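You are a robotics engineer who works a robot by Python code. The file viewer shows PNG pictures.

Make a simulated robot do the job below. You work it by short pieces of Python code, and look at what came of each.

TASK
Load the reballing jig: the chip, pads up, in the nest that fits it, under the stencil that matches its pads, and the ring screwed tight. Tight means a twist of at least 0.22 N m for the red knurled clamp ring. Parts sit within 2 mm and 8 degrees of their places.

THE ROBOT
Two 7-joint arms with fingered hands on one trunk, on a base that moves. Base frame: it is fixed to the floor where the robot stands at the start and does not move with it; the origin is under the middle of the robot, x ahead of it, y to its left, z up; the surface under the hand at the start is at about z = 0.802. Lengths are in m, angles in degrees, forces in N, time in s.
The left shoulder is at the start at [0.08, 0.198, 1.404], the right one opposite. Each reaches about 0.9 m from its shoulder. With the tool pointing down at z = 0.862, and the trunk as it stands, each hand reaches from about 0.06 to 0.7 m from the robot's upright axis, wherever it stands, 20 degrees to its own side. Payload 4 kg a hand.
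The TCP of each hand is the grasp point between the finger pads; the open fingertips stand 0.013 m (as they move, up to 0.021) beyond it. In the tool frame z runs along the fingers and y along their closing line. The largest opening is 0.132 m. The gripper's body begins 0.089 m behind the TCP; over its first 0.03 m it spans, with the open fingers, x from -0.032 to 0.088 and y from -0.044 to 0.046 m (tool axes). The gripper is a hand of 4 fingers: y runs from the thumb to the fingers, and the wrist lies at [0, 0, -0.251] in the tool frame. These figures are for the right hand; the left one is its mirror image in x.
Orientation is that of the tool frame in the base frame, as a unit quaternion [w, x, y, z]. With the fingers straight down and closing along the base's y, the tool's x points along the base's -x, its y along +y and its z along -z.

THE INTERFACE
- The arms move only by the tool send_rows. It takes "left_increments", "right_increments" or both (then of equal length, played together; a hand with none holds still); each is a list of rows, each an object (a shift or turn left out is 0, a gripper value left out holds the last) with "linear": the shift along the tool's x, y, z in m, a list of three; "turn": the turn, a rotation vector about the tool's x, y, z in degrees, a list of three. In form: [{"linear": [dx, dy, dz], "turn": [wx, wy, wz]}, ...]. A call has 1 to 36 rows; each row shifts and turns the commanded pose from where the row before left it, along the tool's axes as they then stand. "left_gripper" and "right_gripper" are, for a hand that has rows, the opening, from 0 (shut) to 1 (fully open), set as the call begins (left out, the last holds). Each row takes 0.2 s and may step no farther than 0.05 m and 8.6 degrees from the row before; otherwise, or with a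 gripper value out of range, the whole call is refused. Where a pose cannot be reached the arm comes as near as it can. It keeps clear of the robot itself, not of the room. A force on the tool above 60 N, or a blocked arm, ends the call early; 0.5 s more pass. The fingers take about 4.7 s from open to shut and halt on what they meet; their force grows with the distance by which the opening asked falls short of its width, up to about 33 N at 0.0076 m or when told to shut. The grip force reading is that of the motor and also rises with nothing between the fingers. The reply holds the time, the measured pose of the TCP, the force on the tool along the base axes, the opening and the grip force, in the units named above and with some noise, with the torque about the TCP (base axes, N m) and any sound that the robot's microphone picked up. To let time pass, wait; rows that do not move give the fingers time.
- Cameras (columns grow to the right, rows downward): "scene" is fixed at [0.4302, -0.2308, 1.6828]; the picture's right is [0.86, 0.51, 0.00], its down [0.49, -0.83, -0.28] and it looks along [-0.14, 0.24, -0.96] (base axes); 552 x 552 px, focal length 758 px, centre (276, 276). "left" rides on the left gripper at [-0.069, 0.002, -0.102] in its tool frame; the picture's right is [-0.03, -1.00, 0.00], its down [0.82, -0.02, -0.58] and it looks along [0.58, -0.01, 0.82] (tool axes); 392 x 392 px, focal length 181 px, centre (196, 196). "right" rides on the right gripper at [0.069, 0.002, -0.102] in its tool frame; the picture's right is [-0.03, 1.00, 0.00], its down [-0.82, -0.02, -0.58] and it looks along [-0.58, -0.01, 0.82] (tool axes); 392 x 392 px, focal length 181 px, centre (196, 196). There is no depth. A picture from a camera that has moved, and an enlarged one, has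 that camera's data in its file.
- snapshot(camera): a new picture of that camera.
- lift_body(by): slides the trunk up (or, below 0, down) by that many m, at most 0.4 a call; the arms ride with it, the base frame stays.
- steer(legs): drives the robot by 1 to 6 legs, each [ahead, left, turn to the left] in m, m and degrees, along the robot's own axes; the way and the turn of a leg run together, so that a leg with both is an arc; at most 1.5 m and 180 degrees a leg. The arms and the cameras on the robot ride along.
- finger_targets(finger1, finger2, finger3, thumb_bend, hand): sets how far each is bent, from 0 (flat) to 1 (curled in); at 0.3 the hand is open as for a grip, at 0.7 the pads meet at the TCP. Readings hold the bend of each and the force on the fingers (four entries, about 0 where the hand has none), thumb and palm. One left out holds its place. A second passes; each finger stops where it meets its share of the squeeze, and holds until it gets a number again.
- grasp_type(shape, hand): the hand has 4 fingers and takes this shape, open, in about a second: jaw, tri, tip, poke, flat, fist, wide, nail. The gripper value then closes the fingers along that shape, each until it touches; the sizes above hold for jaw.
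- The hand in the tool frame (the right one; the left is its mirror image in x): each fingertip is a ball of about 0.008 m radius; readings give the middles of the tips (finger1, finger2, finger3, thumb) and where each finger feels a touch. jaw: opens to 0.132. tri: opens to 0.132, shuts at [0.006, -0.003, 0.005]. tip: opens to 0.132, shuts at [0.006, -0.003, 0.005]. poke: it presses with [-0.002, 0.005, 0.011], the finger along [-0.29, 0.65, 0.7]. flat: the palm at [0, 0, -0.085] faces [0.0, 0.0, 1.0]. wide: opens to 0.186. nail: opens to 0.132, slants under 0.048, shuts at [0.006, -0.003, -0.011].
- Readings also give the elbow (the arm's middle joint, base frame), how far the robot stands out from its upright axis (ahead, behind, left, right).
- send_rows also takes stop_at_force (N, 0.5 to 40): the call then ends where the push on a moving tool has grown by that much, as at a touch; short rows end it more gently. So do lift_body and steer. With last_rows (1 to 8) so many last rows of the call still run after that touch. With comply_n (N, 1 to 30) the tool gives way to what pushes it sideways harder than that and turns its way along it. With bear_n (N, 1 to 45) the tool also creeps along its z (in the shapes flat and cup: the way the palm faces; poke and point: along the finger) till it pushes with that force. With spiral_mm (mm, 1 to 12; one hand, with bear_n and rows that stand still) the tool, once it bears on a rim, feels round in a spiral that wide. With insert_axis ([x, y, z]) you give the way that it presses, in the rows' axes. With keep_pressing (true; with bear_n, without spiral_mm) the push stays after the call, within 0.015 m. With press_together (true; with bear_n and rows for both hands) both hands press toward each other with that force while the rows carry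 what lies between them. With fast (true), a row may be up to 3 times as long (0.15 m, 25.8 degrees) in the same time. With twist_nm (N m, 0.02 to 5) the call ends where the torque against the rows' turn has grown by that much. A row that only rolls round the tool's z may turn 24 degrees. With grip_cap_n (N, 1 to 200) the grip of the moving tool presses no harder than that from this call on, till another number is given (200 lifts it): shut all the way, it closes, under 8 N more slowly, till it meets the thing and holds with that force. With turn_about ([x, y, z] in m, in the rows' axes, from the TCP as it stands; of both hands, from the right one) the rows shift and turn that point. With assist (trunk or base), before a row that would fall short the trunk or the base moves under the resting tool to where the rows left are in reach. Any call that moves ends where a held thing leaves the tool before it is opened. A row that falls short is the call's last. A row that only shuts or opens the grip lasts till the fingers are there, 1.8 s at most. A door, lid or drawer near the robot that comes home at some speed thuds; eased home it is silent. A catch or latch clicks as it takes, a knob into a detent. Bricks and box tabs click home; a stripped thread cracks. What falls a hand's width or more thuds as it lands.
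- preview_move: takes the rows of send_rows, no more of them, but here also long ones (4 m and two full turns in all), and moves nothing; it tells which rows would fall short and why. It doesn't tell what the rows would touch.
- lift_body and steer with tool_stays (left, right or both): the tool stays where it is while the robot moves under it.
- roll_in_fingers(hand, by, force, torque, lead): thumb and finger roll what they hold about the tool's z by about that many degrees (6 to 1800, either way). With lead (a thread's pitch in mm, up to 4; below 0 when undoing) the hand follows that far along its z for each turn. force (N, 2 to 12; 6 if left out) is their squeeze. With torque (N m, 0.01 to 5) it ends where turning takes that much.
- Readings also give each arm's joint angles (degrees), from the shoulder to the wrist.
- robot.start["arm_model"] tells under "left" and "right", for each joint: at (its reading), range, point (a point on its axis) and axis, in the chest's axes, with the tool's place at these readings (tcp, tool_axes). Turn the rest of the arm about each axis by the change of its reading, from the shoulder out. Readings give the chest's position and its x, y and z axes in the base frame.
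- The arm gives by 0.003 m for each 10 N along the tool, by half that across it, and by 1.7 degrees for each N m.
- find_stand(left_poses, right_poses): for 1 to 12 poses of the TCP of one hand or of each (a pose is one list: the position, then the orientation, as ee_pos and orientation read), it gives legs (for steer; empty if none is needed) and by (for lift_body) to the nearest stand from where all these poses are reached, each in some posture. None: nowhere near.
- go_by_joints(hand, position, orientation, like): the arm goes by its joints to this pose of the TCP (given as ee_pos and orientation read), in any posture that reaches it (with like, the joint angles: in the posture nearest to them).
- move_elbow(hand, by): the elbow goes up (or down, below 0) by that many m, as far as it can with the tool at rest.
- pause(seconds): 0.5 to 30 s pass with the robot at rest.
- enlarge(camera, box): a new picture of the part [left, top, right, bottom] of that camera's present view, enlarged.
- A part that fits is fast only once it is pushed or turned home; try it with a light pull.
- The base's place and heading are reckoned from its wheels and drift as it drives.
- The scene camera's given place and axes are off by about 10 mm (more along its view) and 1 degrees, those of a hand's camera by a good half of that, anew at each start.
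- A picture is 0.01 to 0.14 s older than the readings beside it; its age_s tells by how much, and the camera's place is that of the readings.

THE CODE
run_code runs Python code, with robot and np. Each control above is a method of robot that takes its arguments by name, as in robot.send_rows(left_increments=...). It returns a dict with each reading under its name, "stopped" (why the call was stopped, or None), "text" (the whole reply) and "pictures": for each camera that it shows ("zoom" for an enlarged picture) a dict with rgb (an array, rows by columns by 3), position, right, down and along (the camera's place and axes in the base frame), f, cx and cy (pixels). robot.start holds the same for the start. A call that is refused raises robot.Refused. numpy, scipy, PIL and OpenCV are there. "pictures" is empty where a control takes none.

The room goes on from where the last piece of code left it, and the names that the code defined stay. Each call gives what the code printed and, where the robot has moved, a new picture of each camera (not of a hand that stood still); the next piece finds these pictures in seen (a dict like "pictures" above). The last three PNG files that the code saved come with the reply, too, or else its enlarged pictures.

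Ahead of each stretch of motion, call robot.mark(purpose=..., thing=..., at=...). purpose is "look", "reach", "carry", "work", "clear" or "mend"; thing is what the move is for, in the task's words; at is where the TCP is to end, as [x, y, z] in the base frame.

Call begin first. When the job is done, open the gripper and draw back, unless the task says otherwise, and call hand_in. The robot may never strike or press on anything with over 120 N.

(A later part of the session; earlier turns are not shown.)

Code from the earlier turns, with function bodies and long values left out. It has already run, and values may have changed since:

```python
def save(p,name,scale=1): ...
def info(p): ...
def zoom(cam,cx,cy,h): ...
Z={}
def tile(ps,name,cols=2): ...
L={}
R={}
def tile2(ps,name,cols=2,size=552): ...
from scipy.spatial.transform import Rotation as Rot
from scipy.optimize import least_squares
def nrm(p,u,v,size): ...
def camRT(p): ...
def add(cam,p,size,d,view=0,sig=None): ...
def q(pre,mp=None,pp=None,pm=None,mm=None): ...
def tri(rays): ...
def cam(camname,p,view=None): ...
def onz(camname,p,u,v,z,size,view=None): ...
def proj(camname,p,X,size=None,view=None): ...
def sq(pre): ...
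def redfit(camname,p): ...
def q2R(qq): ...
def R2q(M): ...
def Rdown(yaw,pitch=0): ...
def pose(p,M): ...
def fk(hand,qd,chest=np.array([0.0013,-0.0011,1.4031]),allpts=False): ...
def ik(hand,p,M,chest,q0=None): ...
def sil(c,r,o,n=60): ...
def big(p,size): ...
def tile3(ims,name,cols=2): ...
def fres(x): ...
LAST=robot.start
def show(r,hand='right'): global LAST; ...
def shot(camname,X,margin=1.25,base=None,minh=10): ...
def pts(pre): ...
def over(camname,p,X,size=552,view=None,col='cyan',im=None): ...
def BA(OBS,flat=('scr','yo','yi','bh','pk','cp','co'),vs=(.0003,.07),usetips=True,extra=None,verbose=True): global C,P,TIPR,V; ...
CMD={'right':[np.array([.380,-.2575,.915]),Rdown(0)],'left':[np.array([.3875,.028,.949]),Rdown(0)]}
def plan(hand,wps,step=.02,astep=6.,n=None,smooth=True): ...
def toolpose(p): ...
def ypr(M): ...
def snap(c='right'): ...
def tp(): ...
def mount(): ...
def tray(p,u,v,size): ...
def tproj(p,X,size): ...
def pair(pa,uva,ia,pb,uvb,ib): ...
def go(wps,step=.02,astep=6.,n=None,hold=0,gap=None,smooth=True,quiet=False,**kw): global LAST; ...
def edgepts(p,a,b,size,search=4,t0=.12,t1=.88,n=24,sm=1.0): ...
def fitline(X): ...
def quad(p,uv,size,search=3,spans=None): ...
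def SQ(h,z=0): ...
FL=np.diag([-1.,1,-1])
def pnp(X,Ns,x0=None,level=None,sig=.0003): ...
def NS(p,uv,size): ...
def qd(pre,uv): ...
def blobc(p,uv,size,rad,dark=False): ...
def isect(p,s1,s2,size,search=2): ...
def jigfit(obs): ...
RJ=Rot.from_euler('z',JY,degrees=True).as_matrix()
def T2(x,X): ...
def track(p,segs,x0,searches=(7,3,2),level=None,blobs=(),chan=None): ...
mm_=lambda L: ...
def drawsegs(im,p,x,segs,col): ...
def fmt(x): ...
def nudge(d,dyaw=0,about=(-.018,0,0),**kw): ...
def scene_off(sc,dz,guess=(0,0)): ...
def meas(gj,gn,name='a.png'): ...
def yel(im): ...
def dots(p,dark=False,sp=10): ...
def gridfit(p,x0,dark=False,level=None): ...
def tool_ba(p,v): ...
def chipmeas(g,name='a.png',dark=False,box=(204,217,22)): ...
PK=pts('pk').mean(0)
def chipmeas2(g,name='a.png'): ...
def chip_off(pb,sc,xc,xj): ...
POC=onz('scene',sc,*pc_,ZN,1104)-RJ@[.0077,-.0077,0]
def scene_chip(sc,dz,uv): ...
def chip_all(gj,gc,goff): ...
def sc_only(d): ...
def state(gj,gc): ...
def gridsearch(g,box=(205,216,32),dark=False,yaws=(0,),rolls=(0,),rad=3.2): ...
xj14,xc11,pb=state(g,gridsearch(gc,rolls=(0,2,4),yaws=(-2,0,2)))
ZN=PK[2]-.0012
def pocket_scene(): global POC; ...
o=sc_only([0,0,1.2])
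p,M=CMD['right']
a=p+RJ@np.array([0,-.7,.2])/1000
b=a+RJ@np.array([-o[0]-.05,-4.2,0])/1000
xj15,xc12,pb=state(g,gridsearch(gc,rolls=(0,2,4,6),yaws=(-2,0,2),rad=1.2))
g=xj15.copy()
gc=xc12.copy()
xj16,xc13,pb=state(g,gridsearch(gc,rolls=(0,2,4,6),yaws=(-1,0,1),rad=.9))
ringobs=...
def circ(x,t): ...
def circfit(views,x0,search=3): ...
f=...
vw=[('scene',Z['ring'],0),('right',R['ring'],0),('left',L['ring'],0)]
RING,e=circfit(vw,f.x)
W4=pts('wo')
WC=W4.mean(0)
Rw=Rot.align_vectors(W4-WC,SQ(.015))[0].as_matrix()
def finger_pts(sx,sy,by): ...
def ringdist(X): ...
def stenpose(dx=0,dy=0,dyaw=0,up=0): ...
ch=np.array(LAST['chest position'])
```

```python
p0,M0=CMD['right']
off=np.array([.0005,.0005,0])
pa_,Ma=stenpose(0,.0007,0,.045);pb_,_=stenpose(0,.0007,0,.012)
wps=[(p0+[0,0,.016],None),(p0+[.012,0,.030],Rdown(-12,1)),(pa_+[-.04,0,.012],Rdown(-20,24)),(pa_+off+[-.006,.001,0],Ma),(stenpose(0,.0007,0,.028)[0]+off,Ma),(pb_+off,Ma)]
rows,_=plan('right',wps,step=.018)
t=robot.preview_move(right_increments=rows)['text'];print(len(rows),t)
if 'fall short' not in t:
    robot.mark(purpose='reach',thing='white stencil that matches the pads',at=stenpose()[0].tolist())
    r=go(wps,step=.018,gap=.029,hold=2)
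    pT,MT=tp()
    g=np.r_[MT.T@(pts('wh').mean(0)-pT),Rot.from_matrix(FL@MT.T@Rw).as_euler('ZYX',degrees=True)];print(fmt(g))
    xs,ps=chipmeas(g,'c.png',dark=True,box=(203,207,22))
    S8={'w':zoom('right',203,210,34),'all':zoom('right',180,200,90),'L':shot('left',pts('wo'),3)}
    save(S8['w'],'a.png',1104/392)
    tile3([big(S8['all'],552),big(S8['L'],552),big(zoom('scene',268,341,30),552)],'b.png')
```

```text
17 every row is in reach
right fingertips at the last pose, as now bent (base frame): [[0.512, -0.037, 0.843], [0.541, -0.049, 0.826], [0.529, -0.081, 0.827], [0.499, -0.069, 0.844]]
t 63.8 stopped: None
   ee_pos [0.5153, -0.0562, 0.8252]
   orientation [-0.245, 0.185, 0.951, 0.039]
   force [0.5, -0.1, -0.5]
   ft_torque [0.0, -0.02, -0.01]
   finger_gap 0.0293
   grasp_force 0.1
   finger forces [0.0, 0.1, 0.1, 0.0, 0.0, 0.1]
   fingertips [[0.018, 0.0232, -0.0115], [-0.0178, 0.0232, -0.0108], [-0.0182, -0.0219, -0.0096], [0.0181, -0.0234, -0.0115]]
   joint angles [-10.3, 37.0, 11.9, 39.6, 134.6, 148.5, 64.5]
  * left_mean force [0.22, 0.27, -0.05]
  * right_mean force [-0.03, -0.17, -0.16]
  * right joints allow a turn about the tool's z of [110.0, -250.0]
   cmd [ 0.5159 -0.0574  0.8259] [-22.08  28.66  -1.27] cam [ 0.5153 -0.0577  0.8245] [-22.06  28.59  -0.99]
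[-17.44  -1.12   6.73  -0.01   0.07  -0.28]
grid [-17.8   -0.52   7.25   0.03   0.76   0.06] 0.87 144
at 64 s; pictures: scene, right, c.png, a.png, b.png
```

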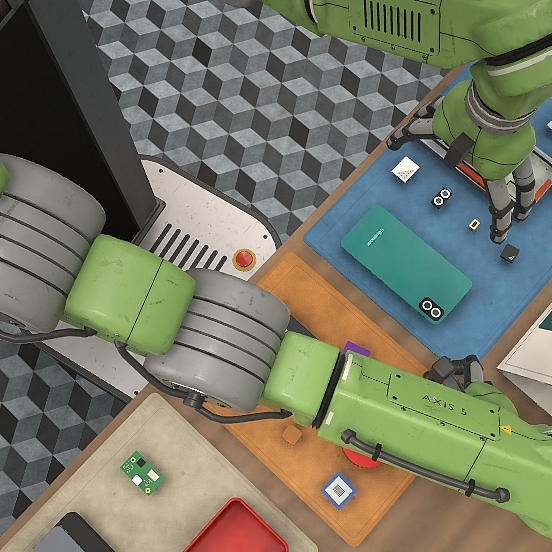

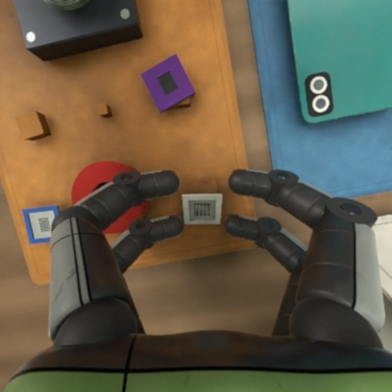

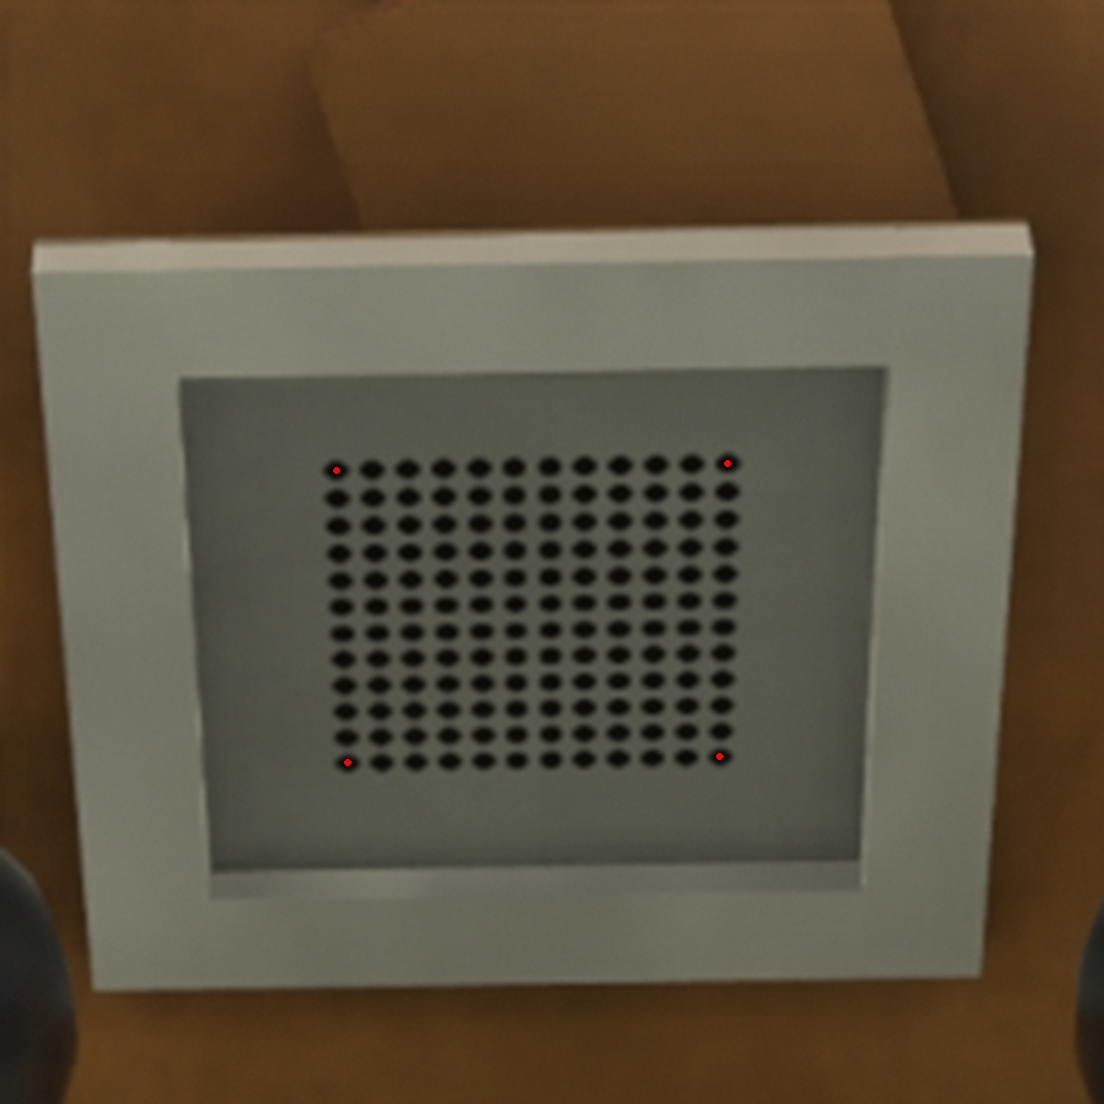

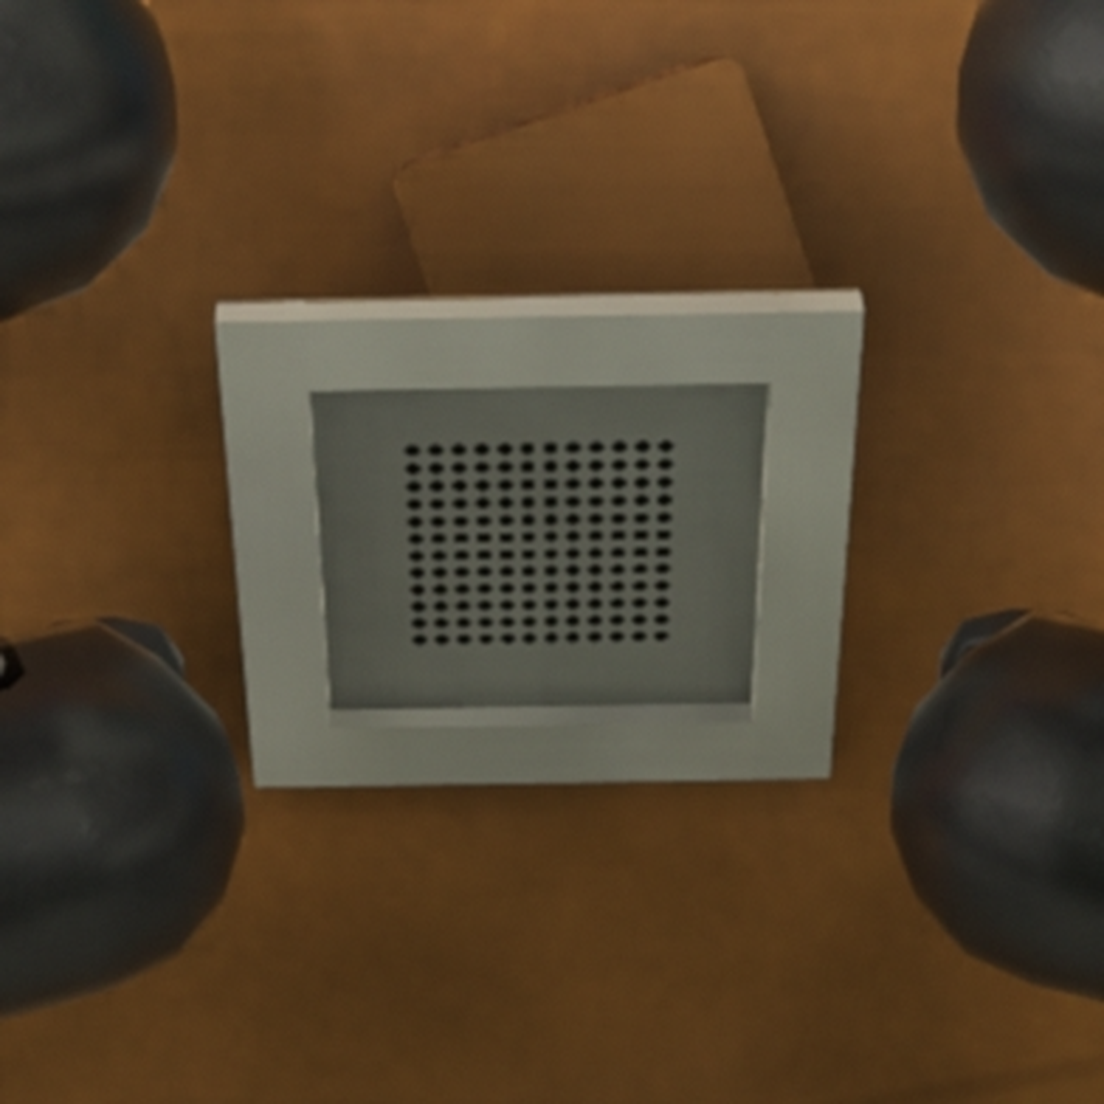

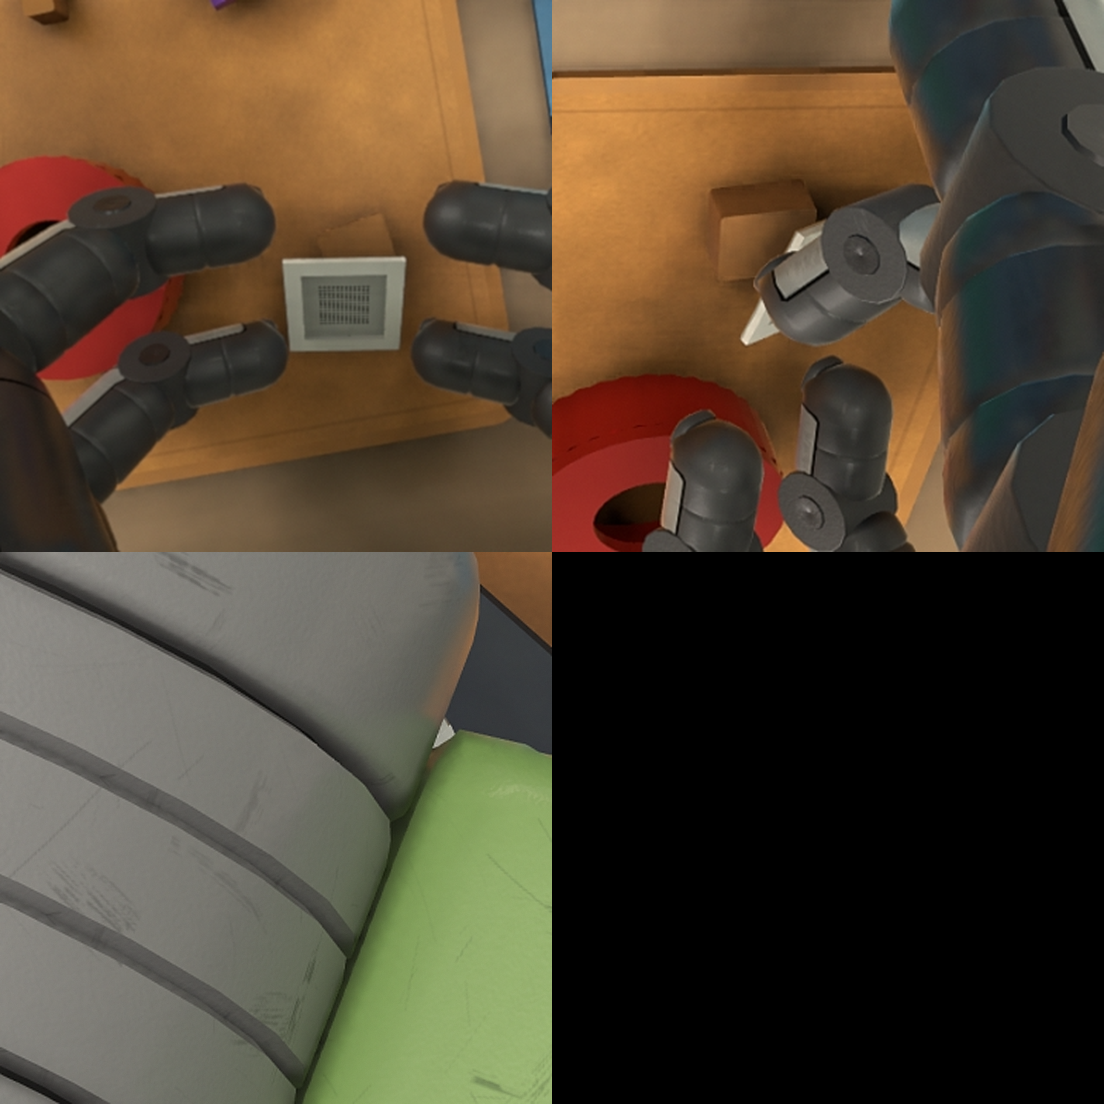

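```python
uo=quad(S8['w'],[(216,323),(255,787),(829,778),(864,311)],1104,2);print(uo)
xf,e=pnp(SQ(.015),NS(S8['w'],uo,1104));print('frame',fmt(xf),e)
def onx(p,uv,x,size=1104):
    o,d=tray(p,*uv,size);return (o+d*(x-o[0])/d[0])*1000
print('then',onx(pb,(236,541),-.0145),onx(pb,(826,540),-.0145),onx(pb,(157,522),-.0145),onx(pb,(886,509),-.0145))
print('now ',onx(S8['w'],(165,630),-.0145),onx(S8['w'],(963,622),-.0145),onx(S8['w'],(97,619),-.0145),onx(S8['w'],(1030,611),-.0145))
print('thickness',onx(ps,(535,231),xf[0]+.015)[2]-onx(ps,(535,263),xf[0]+.015)[2],'recess',onx(ps,(535,865),xf[0]-.011)[2]-onx(ps,(535,894),xf[0]-.011)[2])
tile3([big(p,552).point(lambda v:int(255*(v/255)**.5)) for p in(zoom('right',178,217,8),zoom('right',229,217,8))]+[big(pb,1104).crop((100,440,376,716)).resize((552,552)).point(lambda v:int(255*(v/255)**.5)),big(pb,1104).crop((720,440,996,716)).resize((552,552)).point(lambda v:int(255*(v/255)**.5))],'a.png')
```

```text
[[214.2813 321.7161]
 [253.828  787.3571]
 [829.4036 778.2371]
 [863.8027 310.5607]]
frame [-16.92  -0.55   4.73  -0.02   0.93   0.07] 0.22281333828905225
then [-14.5    -12.5068  -3.3417] [-14.5     13.2098  -3.9371] [-14.5    -16.0612  -1.9807] [-14.5     16.0628  -1.9457]
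now  [-14.5    -18.2473  -2.5531] [-14.5     18.9206  -2.9507] [-14.5    -21.5207  -1.6824] [-14.5     22.1362  -2.2527]
thickness 1.6912561544683564 recess 1.4193694053350194
at 64 s; pictures: a.png
```

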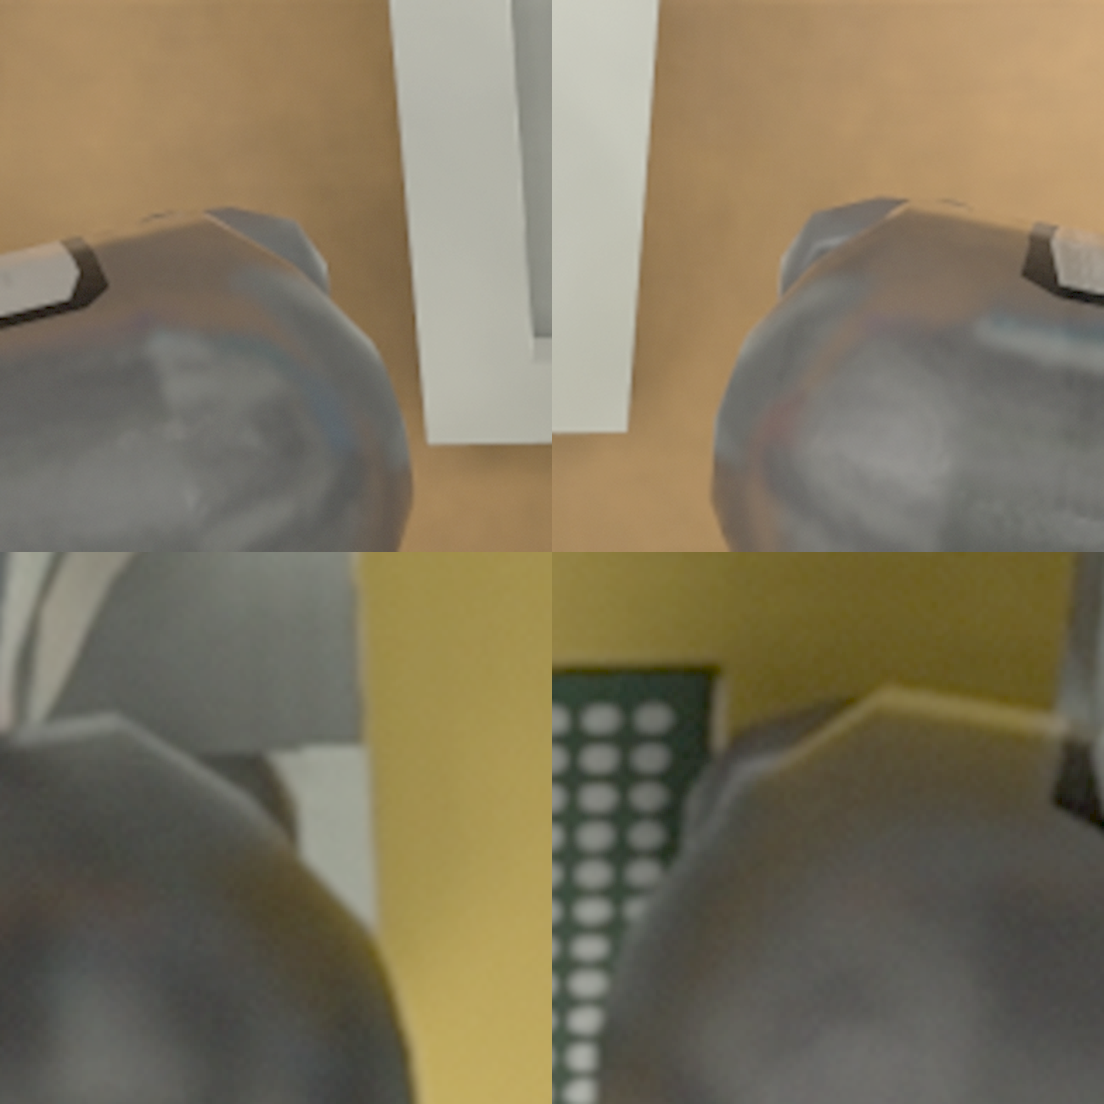

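```python
p,M=CMD['right']
r=go([(p+M@[.0002,0,.0095],None)],step=.003,hold=2,stop_at_force=3)
g=xs.copy();g[2]-=.0095;g[0]-=.0002
xs1,ps=chipmeas(g,'c.png',dark=True,box=(203,216,24))
S9=zoom('right',203,216,34);save(S9,'a.png',1104/392)
save(shot('left',pts('wo'),3),'b.png',2.8)
```

```text
t 65.5 stopped: None
   ee_pos [0.5112, -0.0549, 0.8158]
   orientation [-0.245, 0.185, 0.951, 0.039]
   force [-0.1, -0.2, 0.3]
   ft_torque [0.01, 0.01, -0.03]
   finger_gap 0.0293
   grasp_force 0.0
   finger forces [0.0, 0.1, 0.0, 0.0, 0.0, 0.0]
   fingertips [[0.018, 0.0232, -0.0115], [-0.0178, 0.0232, -0.0108], [-0.0182, -0.0219, -0.0096], [0.0181, -0.0234, -0.0115]]
   joint angles [-10.5, 36.4, 10.9, 40.6, 135.8, 147.0, 65.8]
  * left_mean force [-0.21, -0.53, -0.1]
  * right_mean force [0.11, -0.15, 0.03]
  * right joints allow a turn about the tool's z of [110.0, -250.0]
   cmd [ 0.5114 -0.0558  0.8177] [-22.08  28.66  -1.27] cam [ 0.5109 -0.0568  0.817 ] [-21.94  28.57  -1.02]
grid [-17.93  -0.24  -2.     0.01   0.8    0.04] 0.91 144
at 66 s; pictures: scene, right, c.png, a.png, b.png
```

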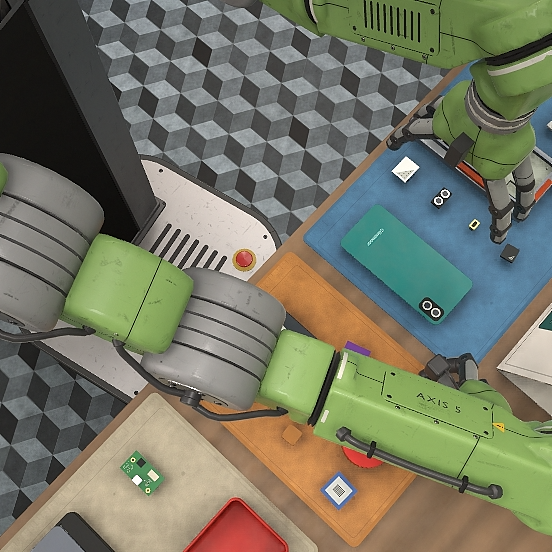

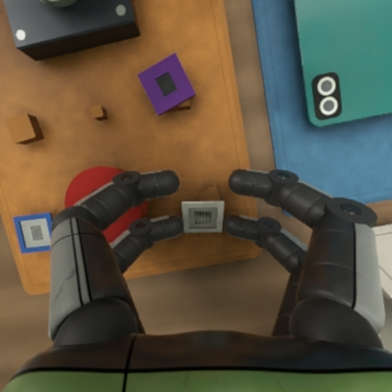

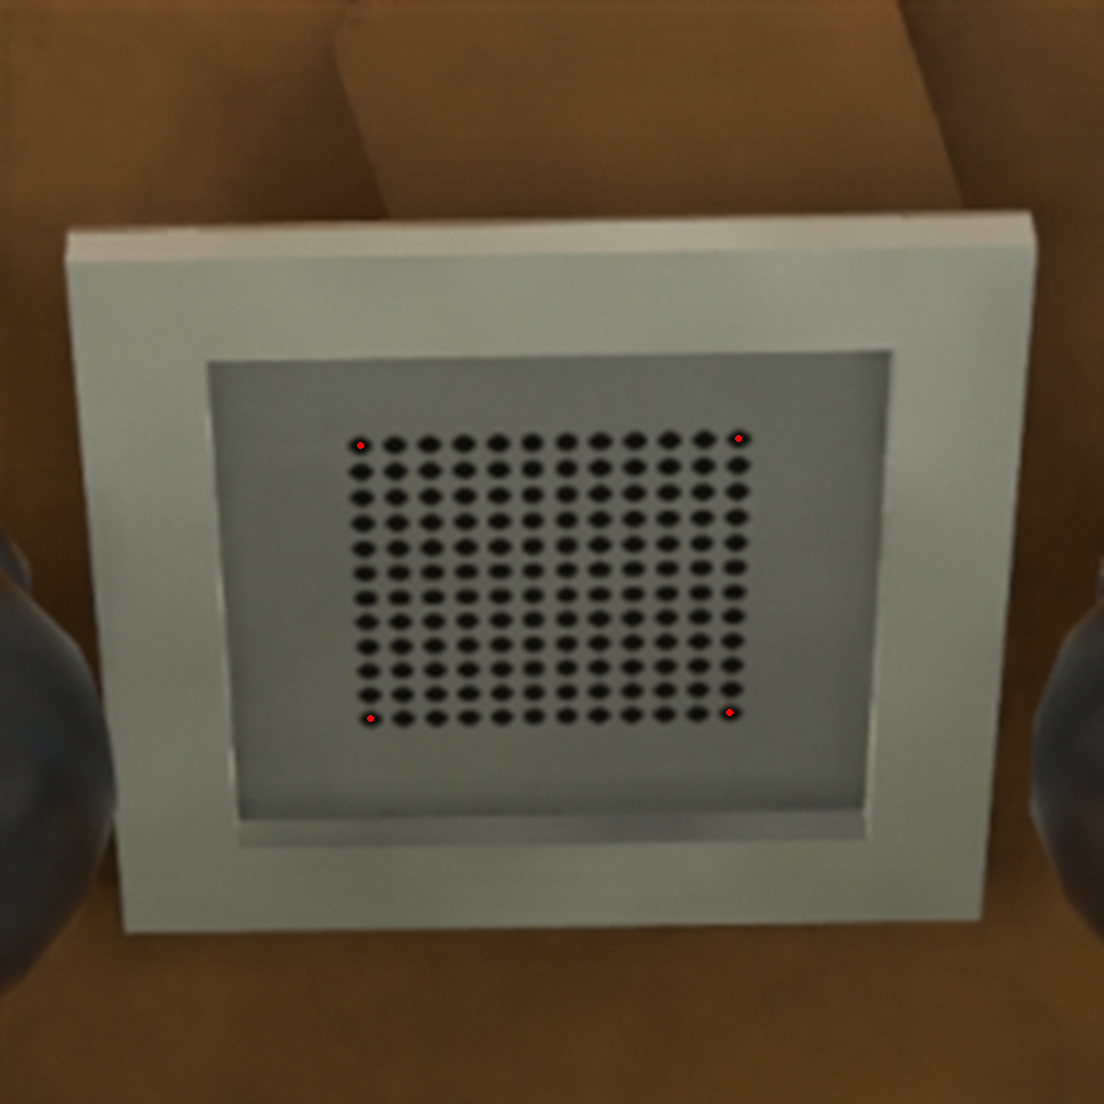

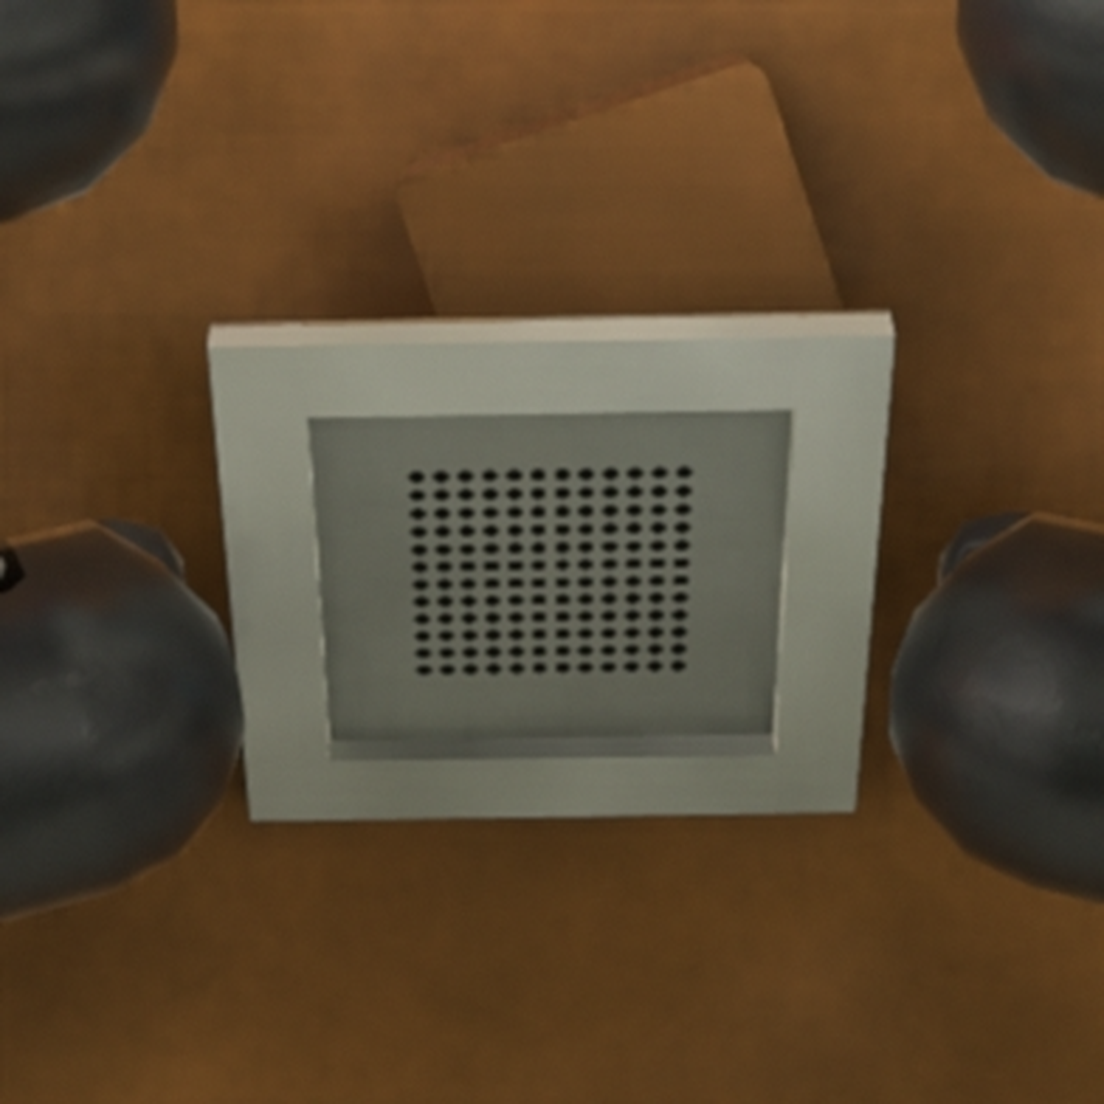

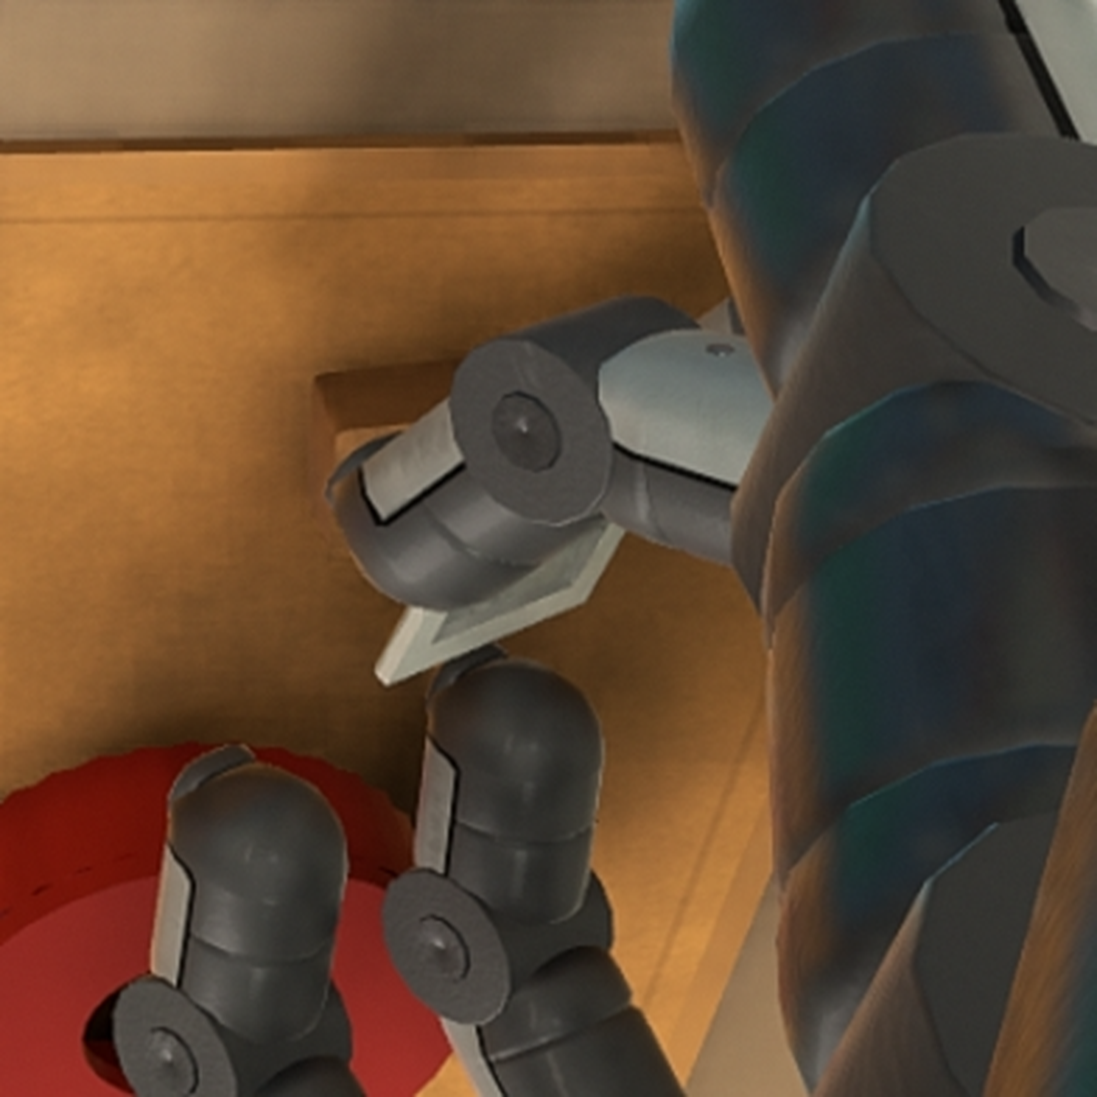

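```python
p,M=CMD['right']
r=go([(p+M@[0,.0001,.0006],None)],n=1,hold=1,quiet=True)
g=xs1.copy();g[2]-=.0006
xs2,ps=chipmeas(g,'c.png',dark=True,box=(203,216,24))
if -3.3<xs2[2]*1000<-2.15:
    r=go(None,hold=6,gap=0,grip_cap_n=5)
    xs3,ps=chipmeas(xs2,'c.png',dark=True,box=(203,216,24))
S9=zoom('right',203,216,34);save(S9,'a.png',1104/392)
save(shot('left',pts('wo'),3),'b.png',2.8)
```

```text
grid [-17.82  -0.63  -2.87   0.03   0.76   0.04] 0.92 144
t 72.2 stopped: None
   ee_pos [0.5116, -0.0559, 0.8157]
   orientation [-0.245, 0.185, 0.951, 0.039]
   force [0.0, 0.0, 1.0]
   ft_torque [0.0, -0.01, -0.01]
   finger_gap 0.0098
   grasp_force 2.7
   finger forces [0.1, 2.7, 2.6, 0.1, 0.1, 0.1]
   fingertips [[0.0179, 0.0032, -0.0114], [-0.0181, 0.0207, -0.0108], [-0.0174, -0.0194, -0.0108], [0.018, -0.0093, -0.0109]]
   joint angles [-10.6, 36.6, 10.5, 40.6, 136.1, 146.6, 66.1]
  * left_mean force [-0.09, -0.01, -0.03]
  * right_mean force [0.06, 0.02, 0.46]
  * right_touch [None, [-0.0183, 0.016, -0.004], [-0.0187, -0.0138, -0.0033], None]
  * right joints allow a turn about the tool's z of [110.0, -250.0]
   cmd [ 0.5112 -0.0556  0.8171] [-22.08  28.66  -1.27] cam [ 0.5107 -0.0549  0.8164] [-22.03  28.58  -1.03]
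grid [-18.19   0.78  -3.13  -0.4    0.35   0.45] 0.92 144
at 73 s; pictures: scene, right, c.png, a.png, b.png
```

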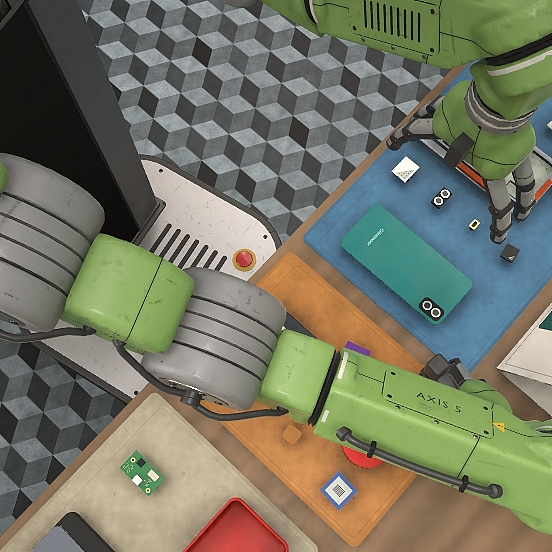

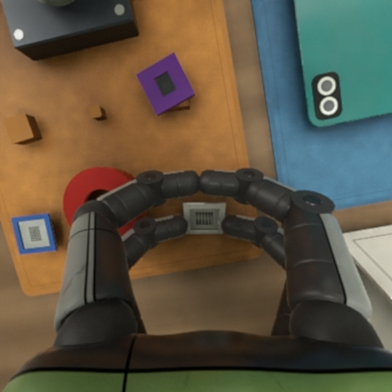

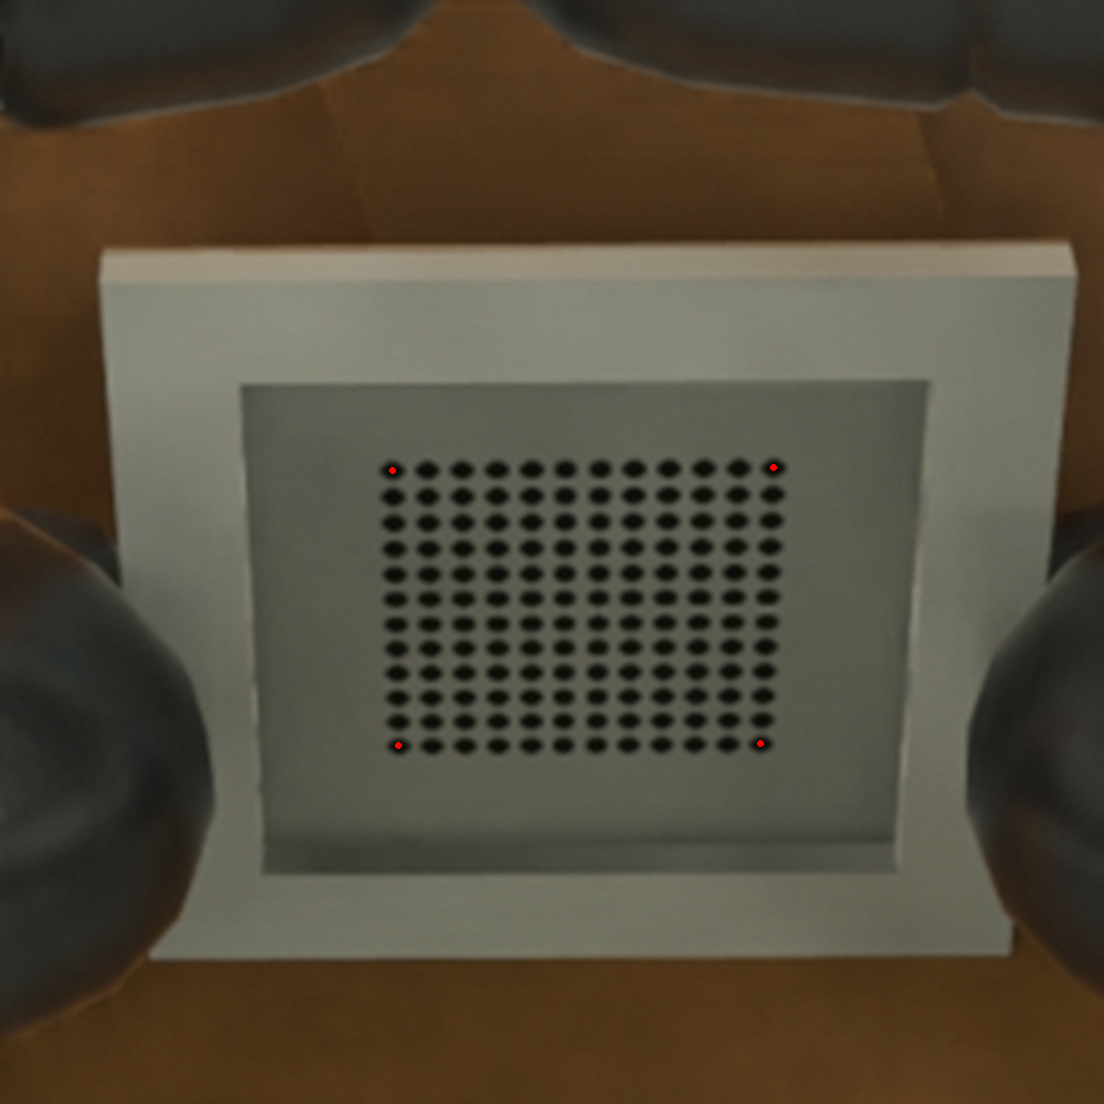

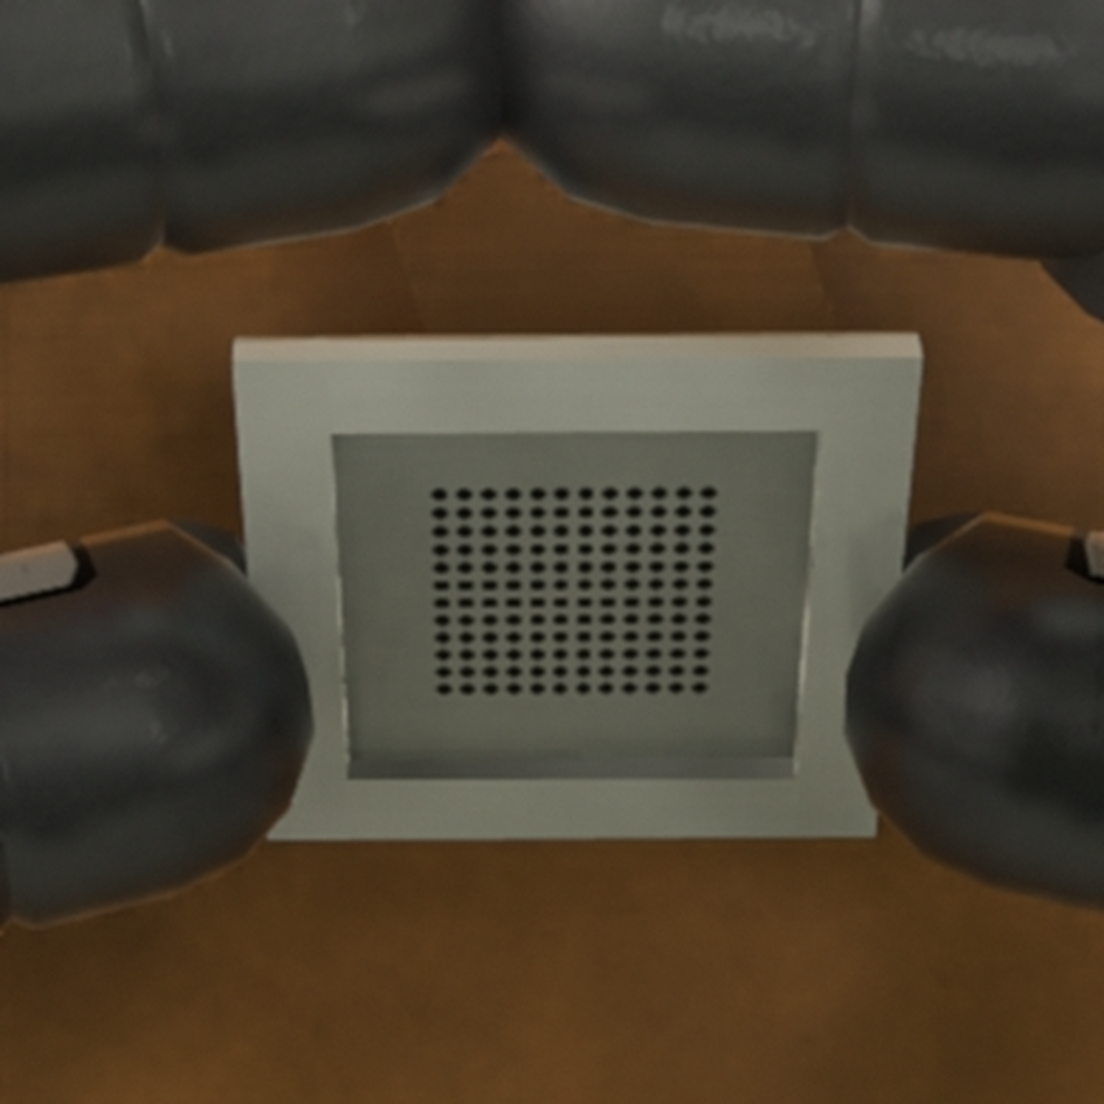

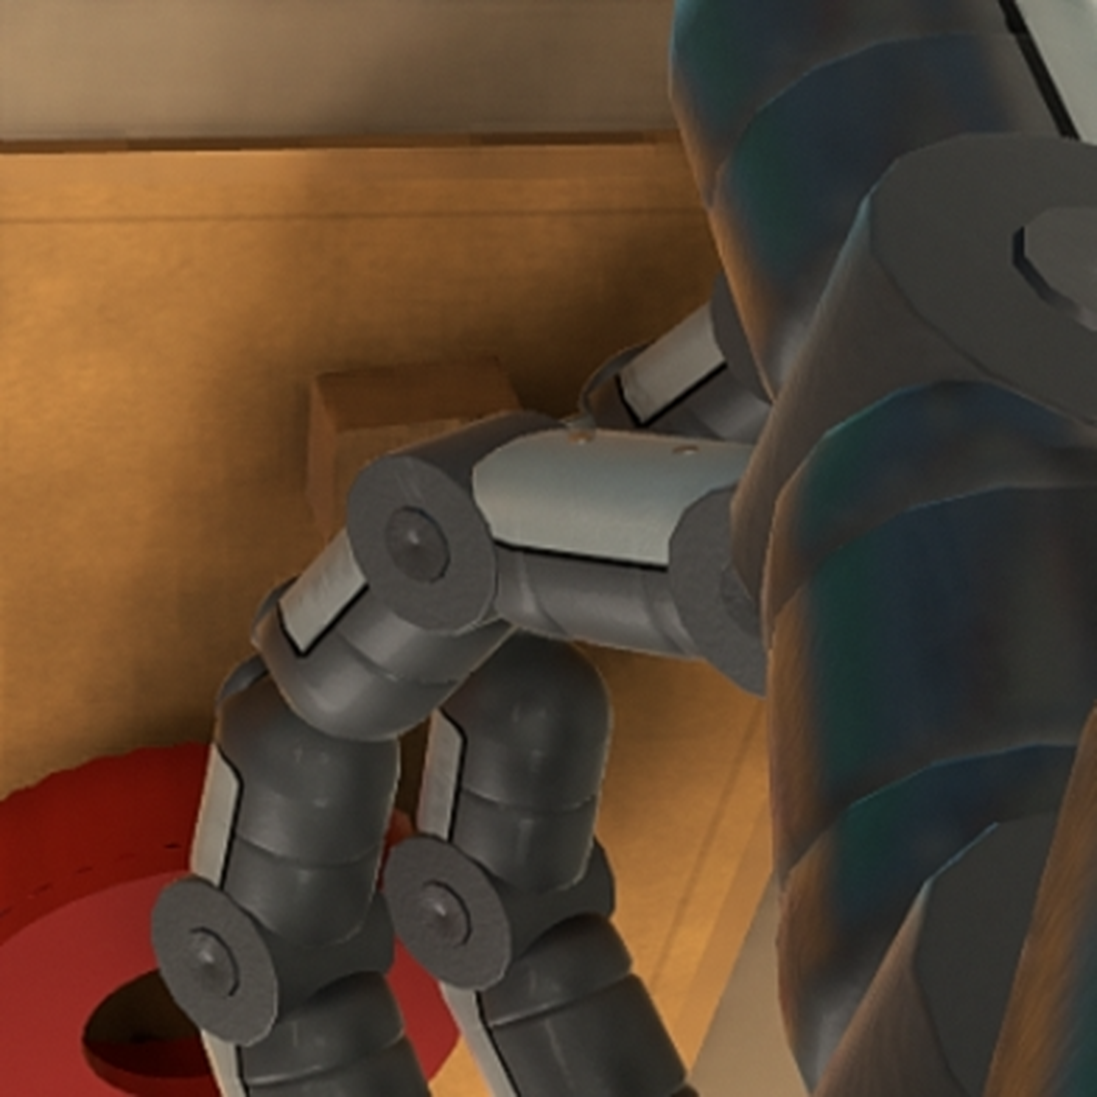

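```python
p0,M0=CMD['right']
robot.mark(purpose='carry',thing='white stencil onto the nest',at=[.318,-.0835,.829])
r=go([(p0+[.003,-.001,.012],None)],step=.005,quiet=True)
print(r['stopped'],r['right_finger forces'],r.get('right_touch'))
xs4,ps=chipmeas(xs3,'c.png',dark=True,box=(203,216,24))
if not r['stopped'] and min(r['right_finger forces'][1:3])>1.2 and abs(xs4[2]-xs3[2])<.002:
    Mj=Rdown(-11.8-xs4[3])
    hov=PK+[0,0,.003]-Mj@xs4[:3]+[.0005,0,0]
    p1=CMD['right'][0]
    wps=[(p1+[0,0,.012],None),(p1+[-.02,0,.028],Rdown(-21,25,-1)),(hov+[.04,.002,.018],Rdown(-12,2)),(hov+[.005,0,.008],Mj),(hov,None)]
    r=go(wps,step=.016,astep=4,hold=2)
    xs5,ps=chipmeas(xs4,'c.png',dark=True,box=(203,216,24))
    pb=zoom('right',204,214,32);big(pb,1104).point(lambda v:int(255*(v/255)**.7)).save('a.png')
    sc=zoom('scene',272,346,24);save(sc,'b.png',2)
```

```text
None [0.0, 2.6, 2.6, 0.0, 0.0, 0.0] [None, [-0.0185, 0.016, -0.0045], [-0.019, -0.0139, -0.0025], None]
grid [-18.19   0.82  -3.13  -0.39   0.49   0.27] 0.91 144
Traceback (most recent call last):
  File "code58", line 11, in <module>
    wps=[(p1+[0,0,.012],None),(p1+[-.02,0,.028],Rdown(-21,25,-1)),(hov+[.04,.002,.018],Rdown(-12,2)),(hov+[.005,0,.008],Mj),(hov,None)]
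                                                ~~~~~^^^^^^^^^^^
TypeError: Rdown() takes from 1 to 2 positional arguments but 3 were given
at 75 s; pictures: scene, right, c.png
```

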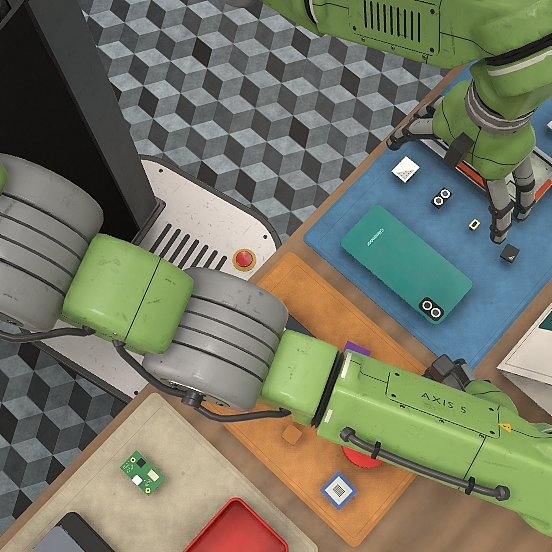

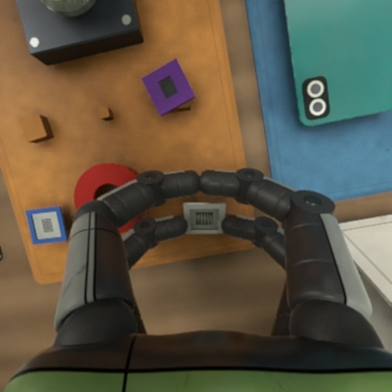

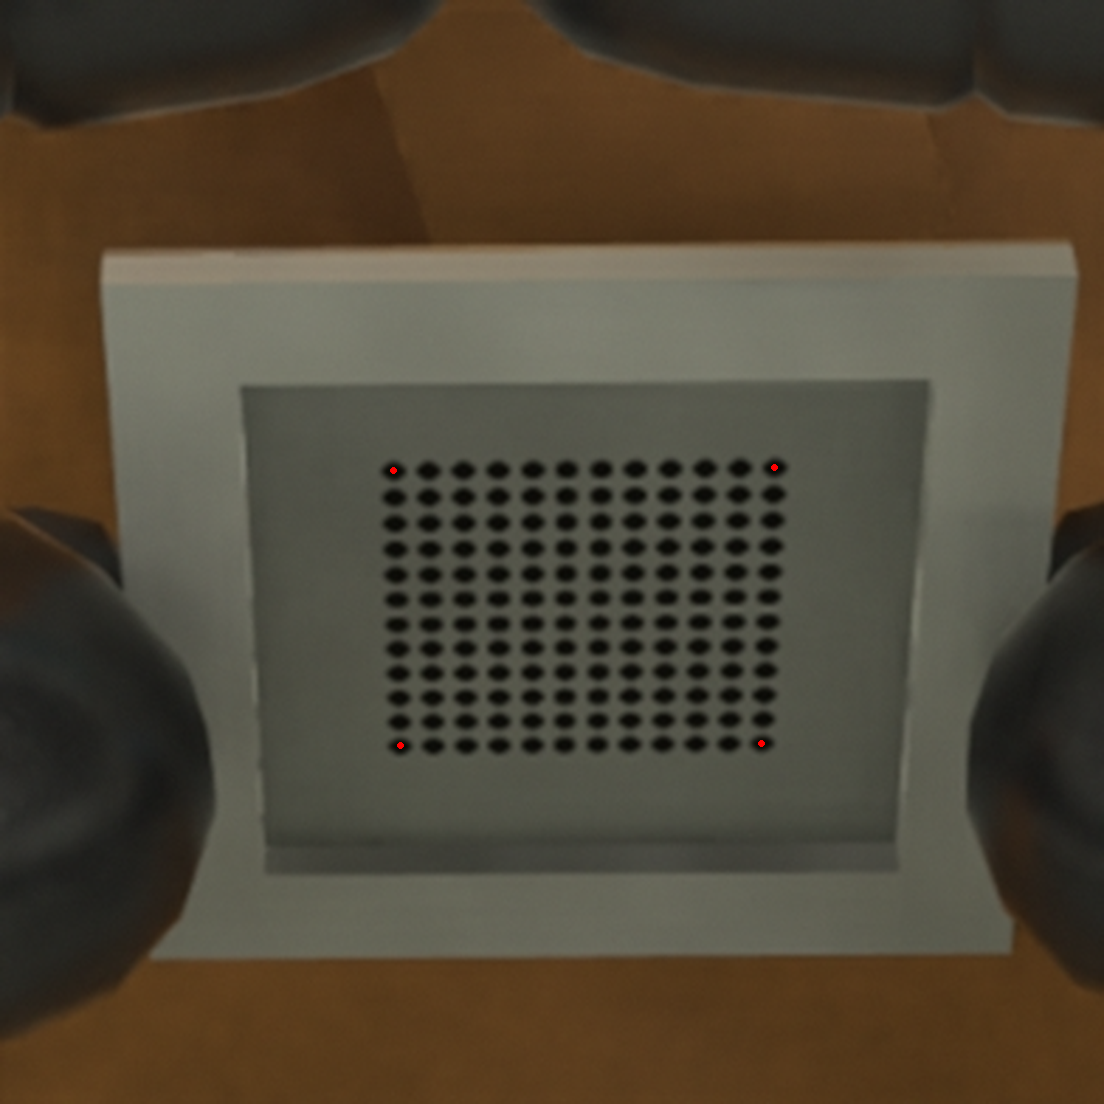

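```python
Mj=Rdown(-11.8-xs4[3],-.3)
hov=PK+[0,0,.003]-Mj@xs4[:3]+[.0009,0,0]
wps=[(p1+[0,0,.012],None),(p1+[-.02,0,.028],Rdown(-21,25)),(hov+[.04,.002,.018],Rdown(-12,2)),(hov+[.005,0,.008],Mj),(hov,None)]
r=go(wps,step=.016,astep=4,hold=2)
xs5,ps=chipmeas(xs4,'c.png',dark=True,box=(203,216,24))
pb=zoom('right',204,214,32);big(pb,1104).point(lambda v:int(255*(v/255)**.7)).save('a.png')
sc=zoom('scene',272,346,24);save(sc,'b.png',2)
```

```text
t 80.6 stopped: None
   ee_pos [0.3177, -0.0833, 0.8322]
   orientation [0.001, 0.099, 0.995, 0.002]
   force [0.6, -0.6, -0.5]
   ft_torque [-0.03, 0.0, 0.02]
   finger_gap 0.0097
   grasp_force 3.0
   finger forces [0.0, 2.7, 2.7, 0.1, 0.0, 0.0]
   fingertips [[0.0179, 0.0032, -0.0114], [-0.0181, 0.0207, -0.0108], [-0.0174, -0.0194, -0.0108], [0.018, -0.0093, -0.0109]]
   joint angles [-25.6, -32.0, 38.3, 105.7, 121.8, 145.7, 68.9]
  * left_mean force [0.14, 0.11, -0.08]
  * right_mean force [-0.28, 0.19, -0.31]
  * right_touch [None, [-0.018, 0.016, -0.0034], [-0.0188, -0.0136, -0.0032], None]
  * right joints allow a turn about the tool's z of [110.0, -260.0]
   cmd [ 0.3183 -0.0837  0.8332] [-11.41  -0.3    0.  ] cam [ 0.3175 -0.0848  0.8325] [-11.36  -0.2    0.23]
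grid [-18.19   0.88  -3.08  -0.36   0.52   0.05] 0.92 144
at 82 s; pictures: scene, right, c.png, a.png, b.png
```

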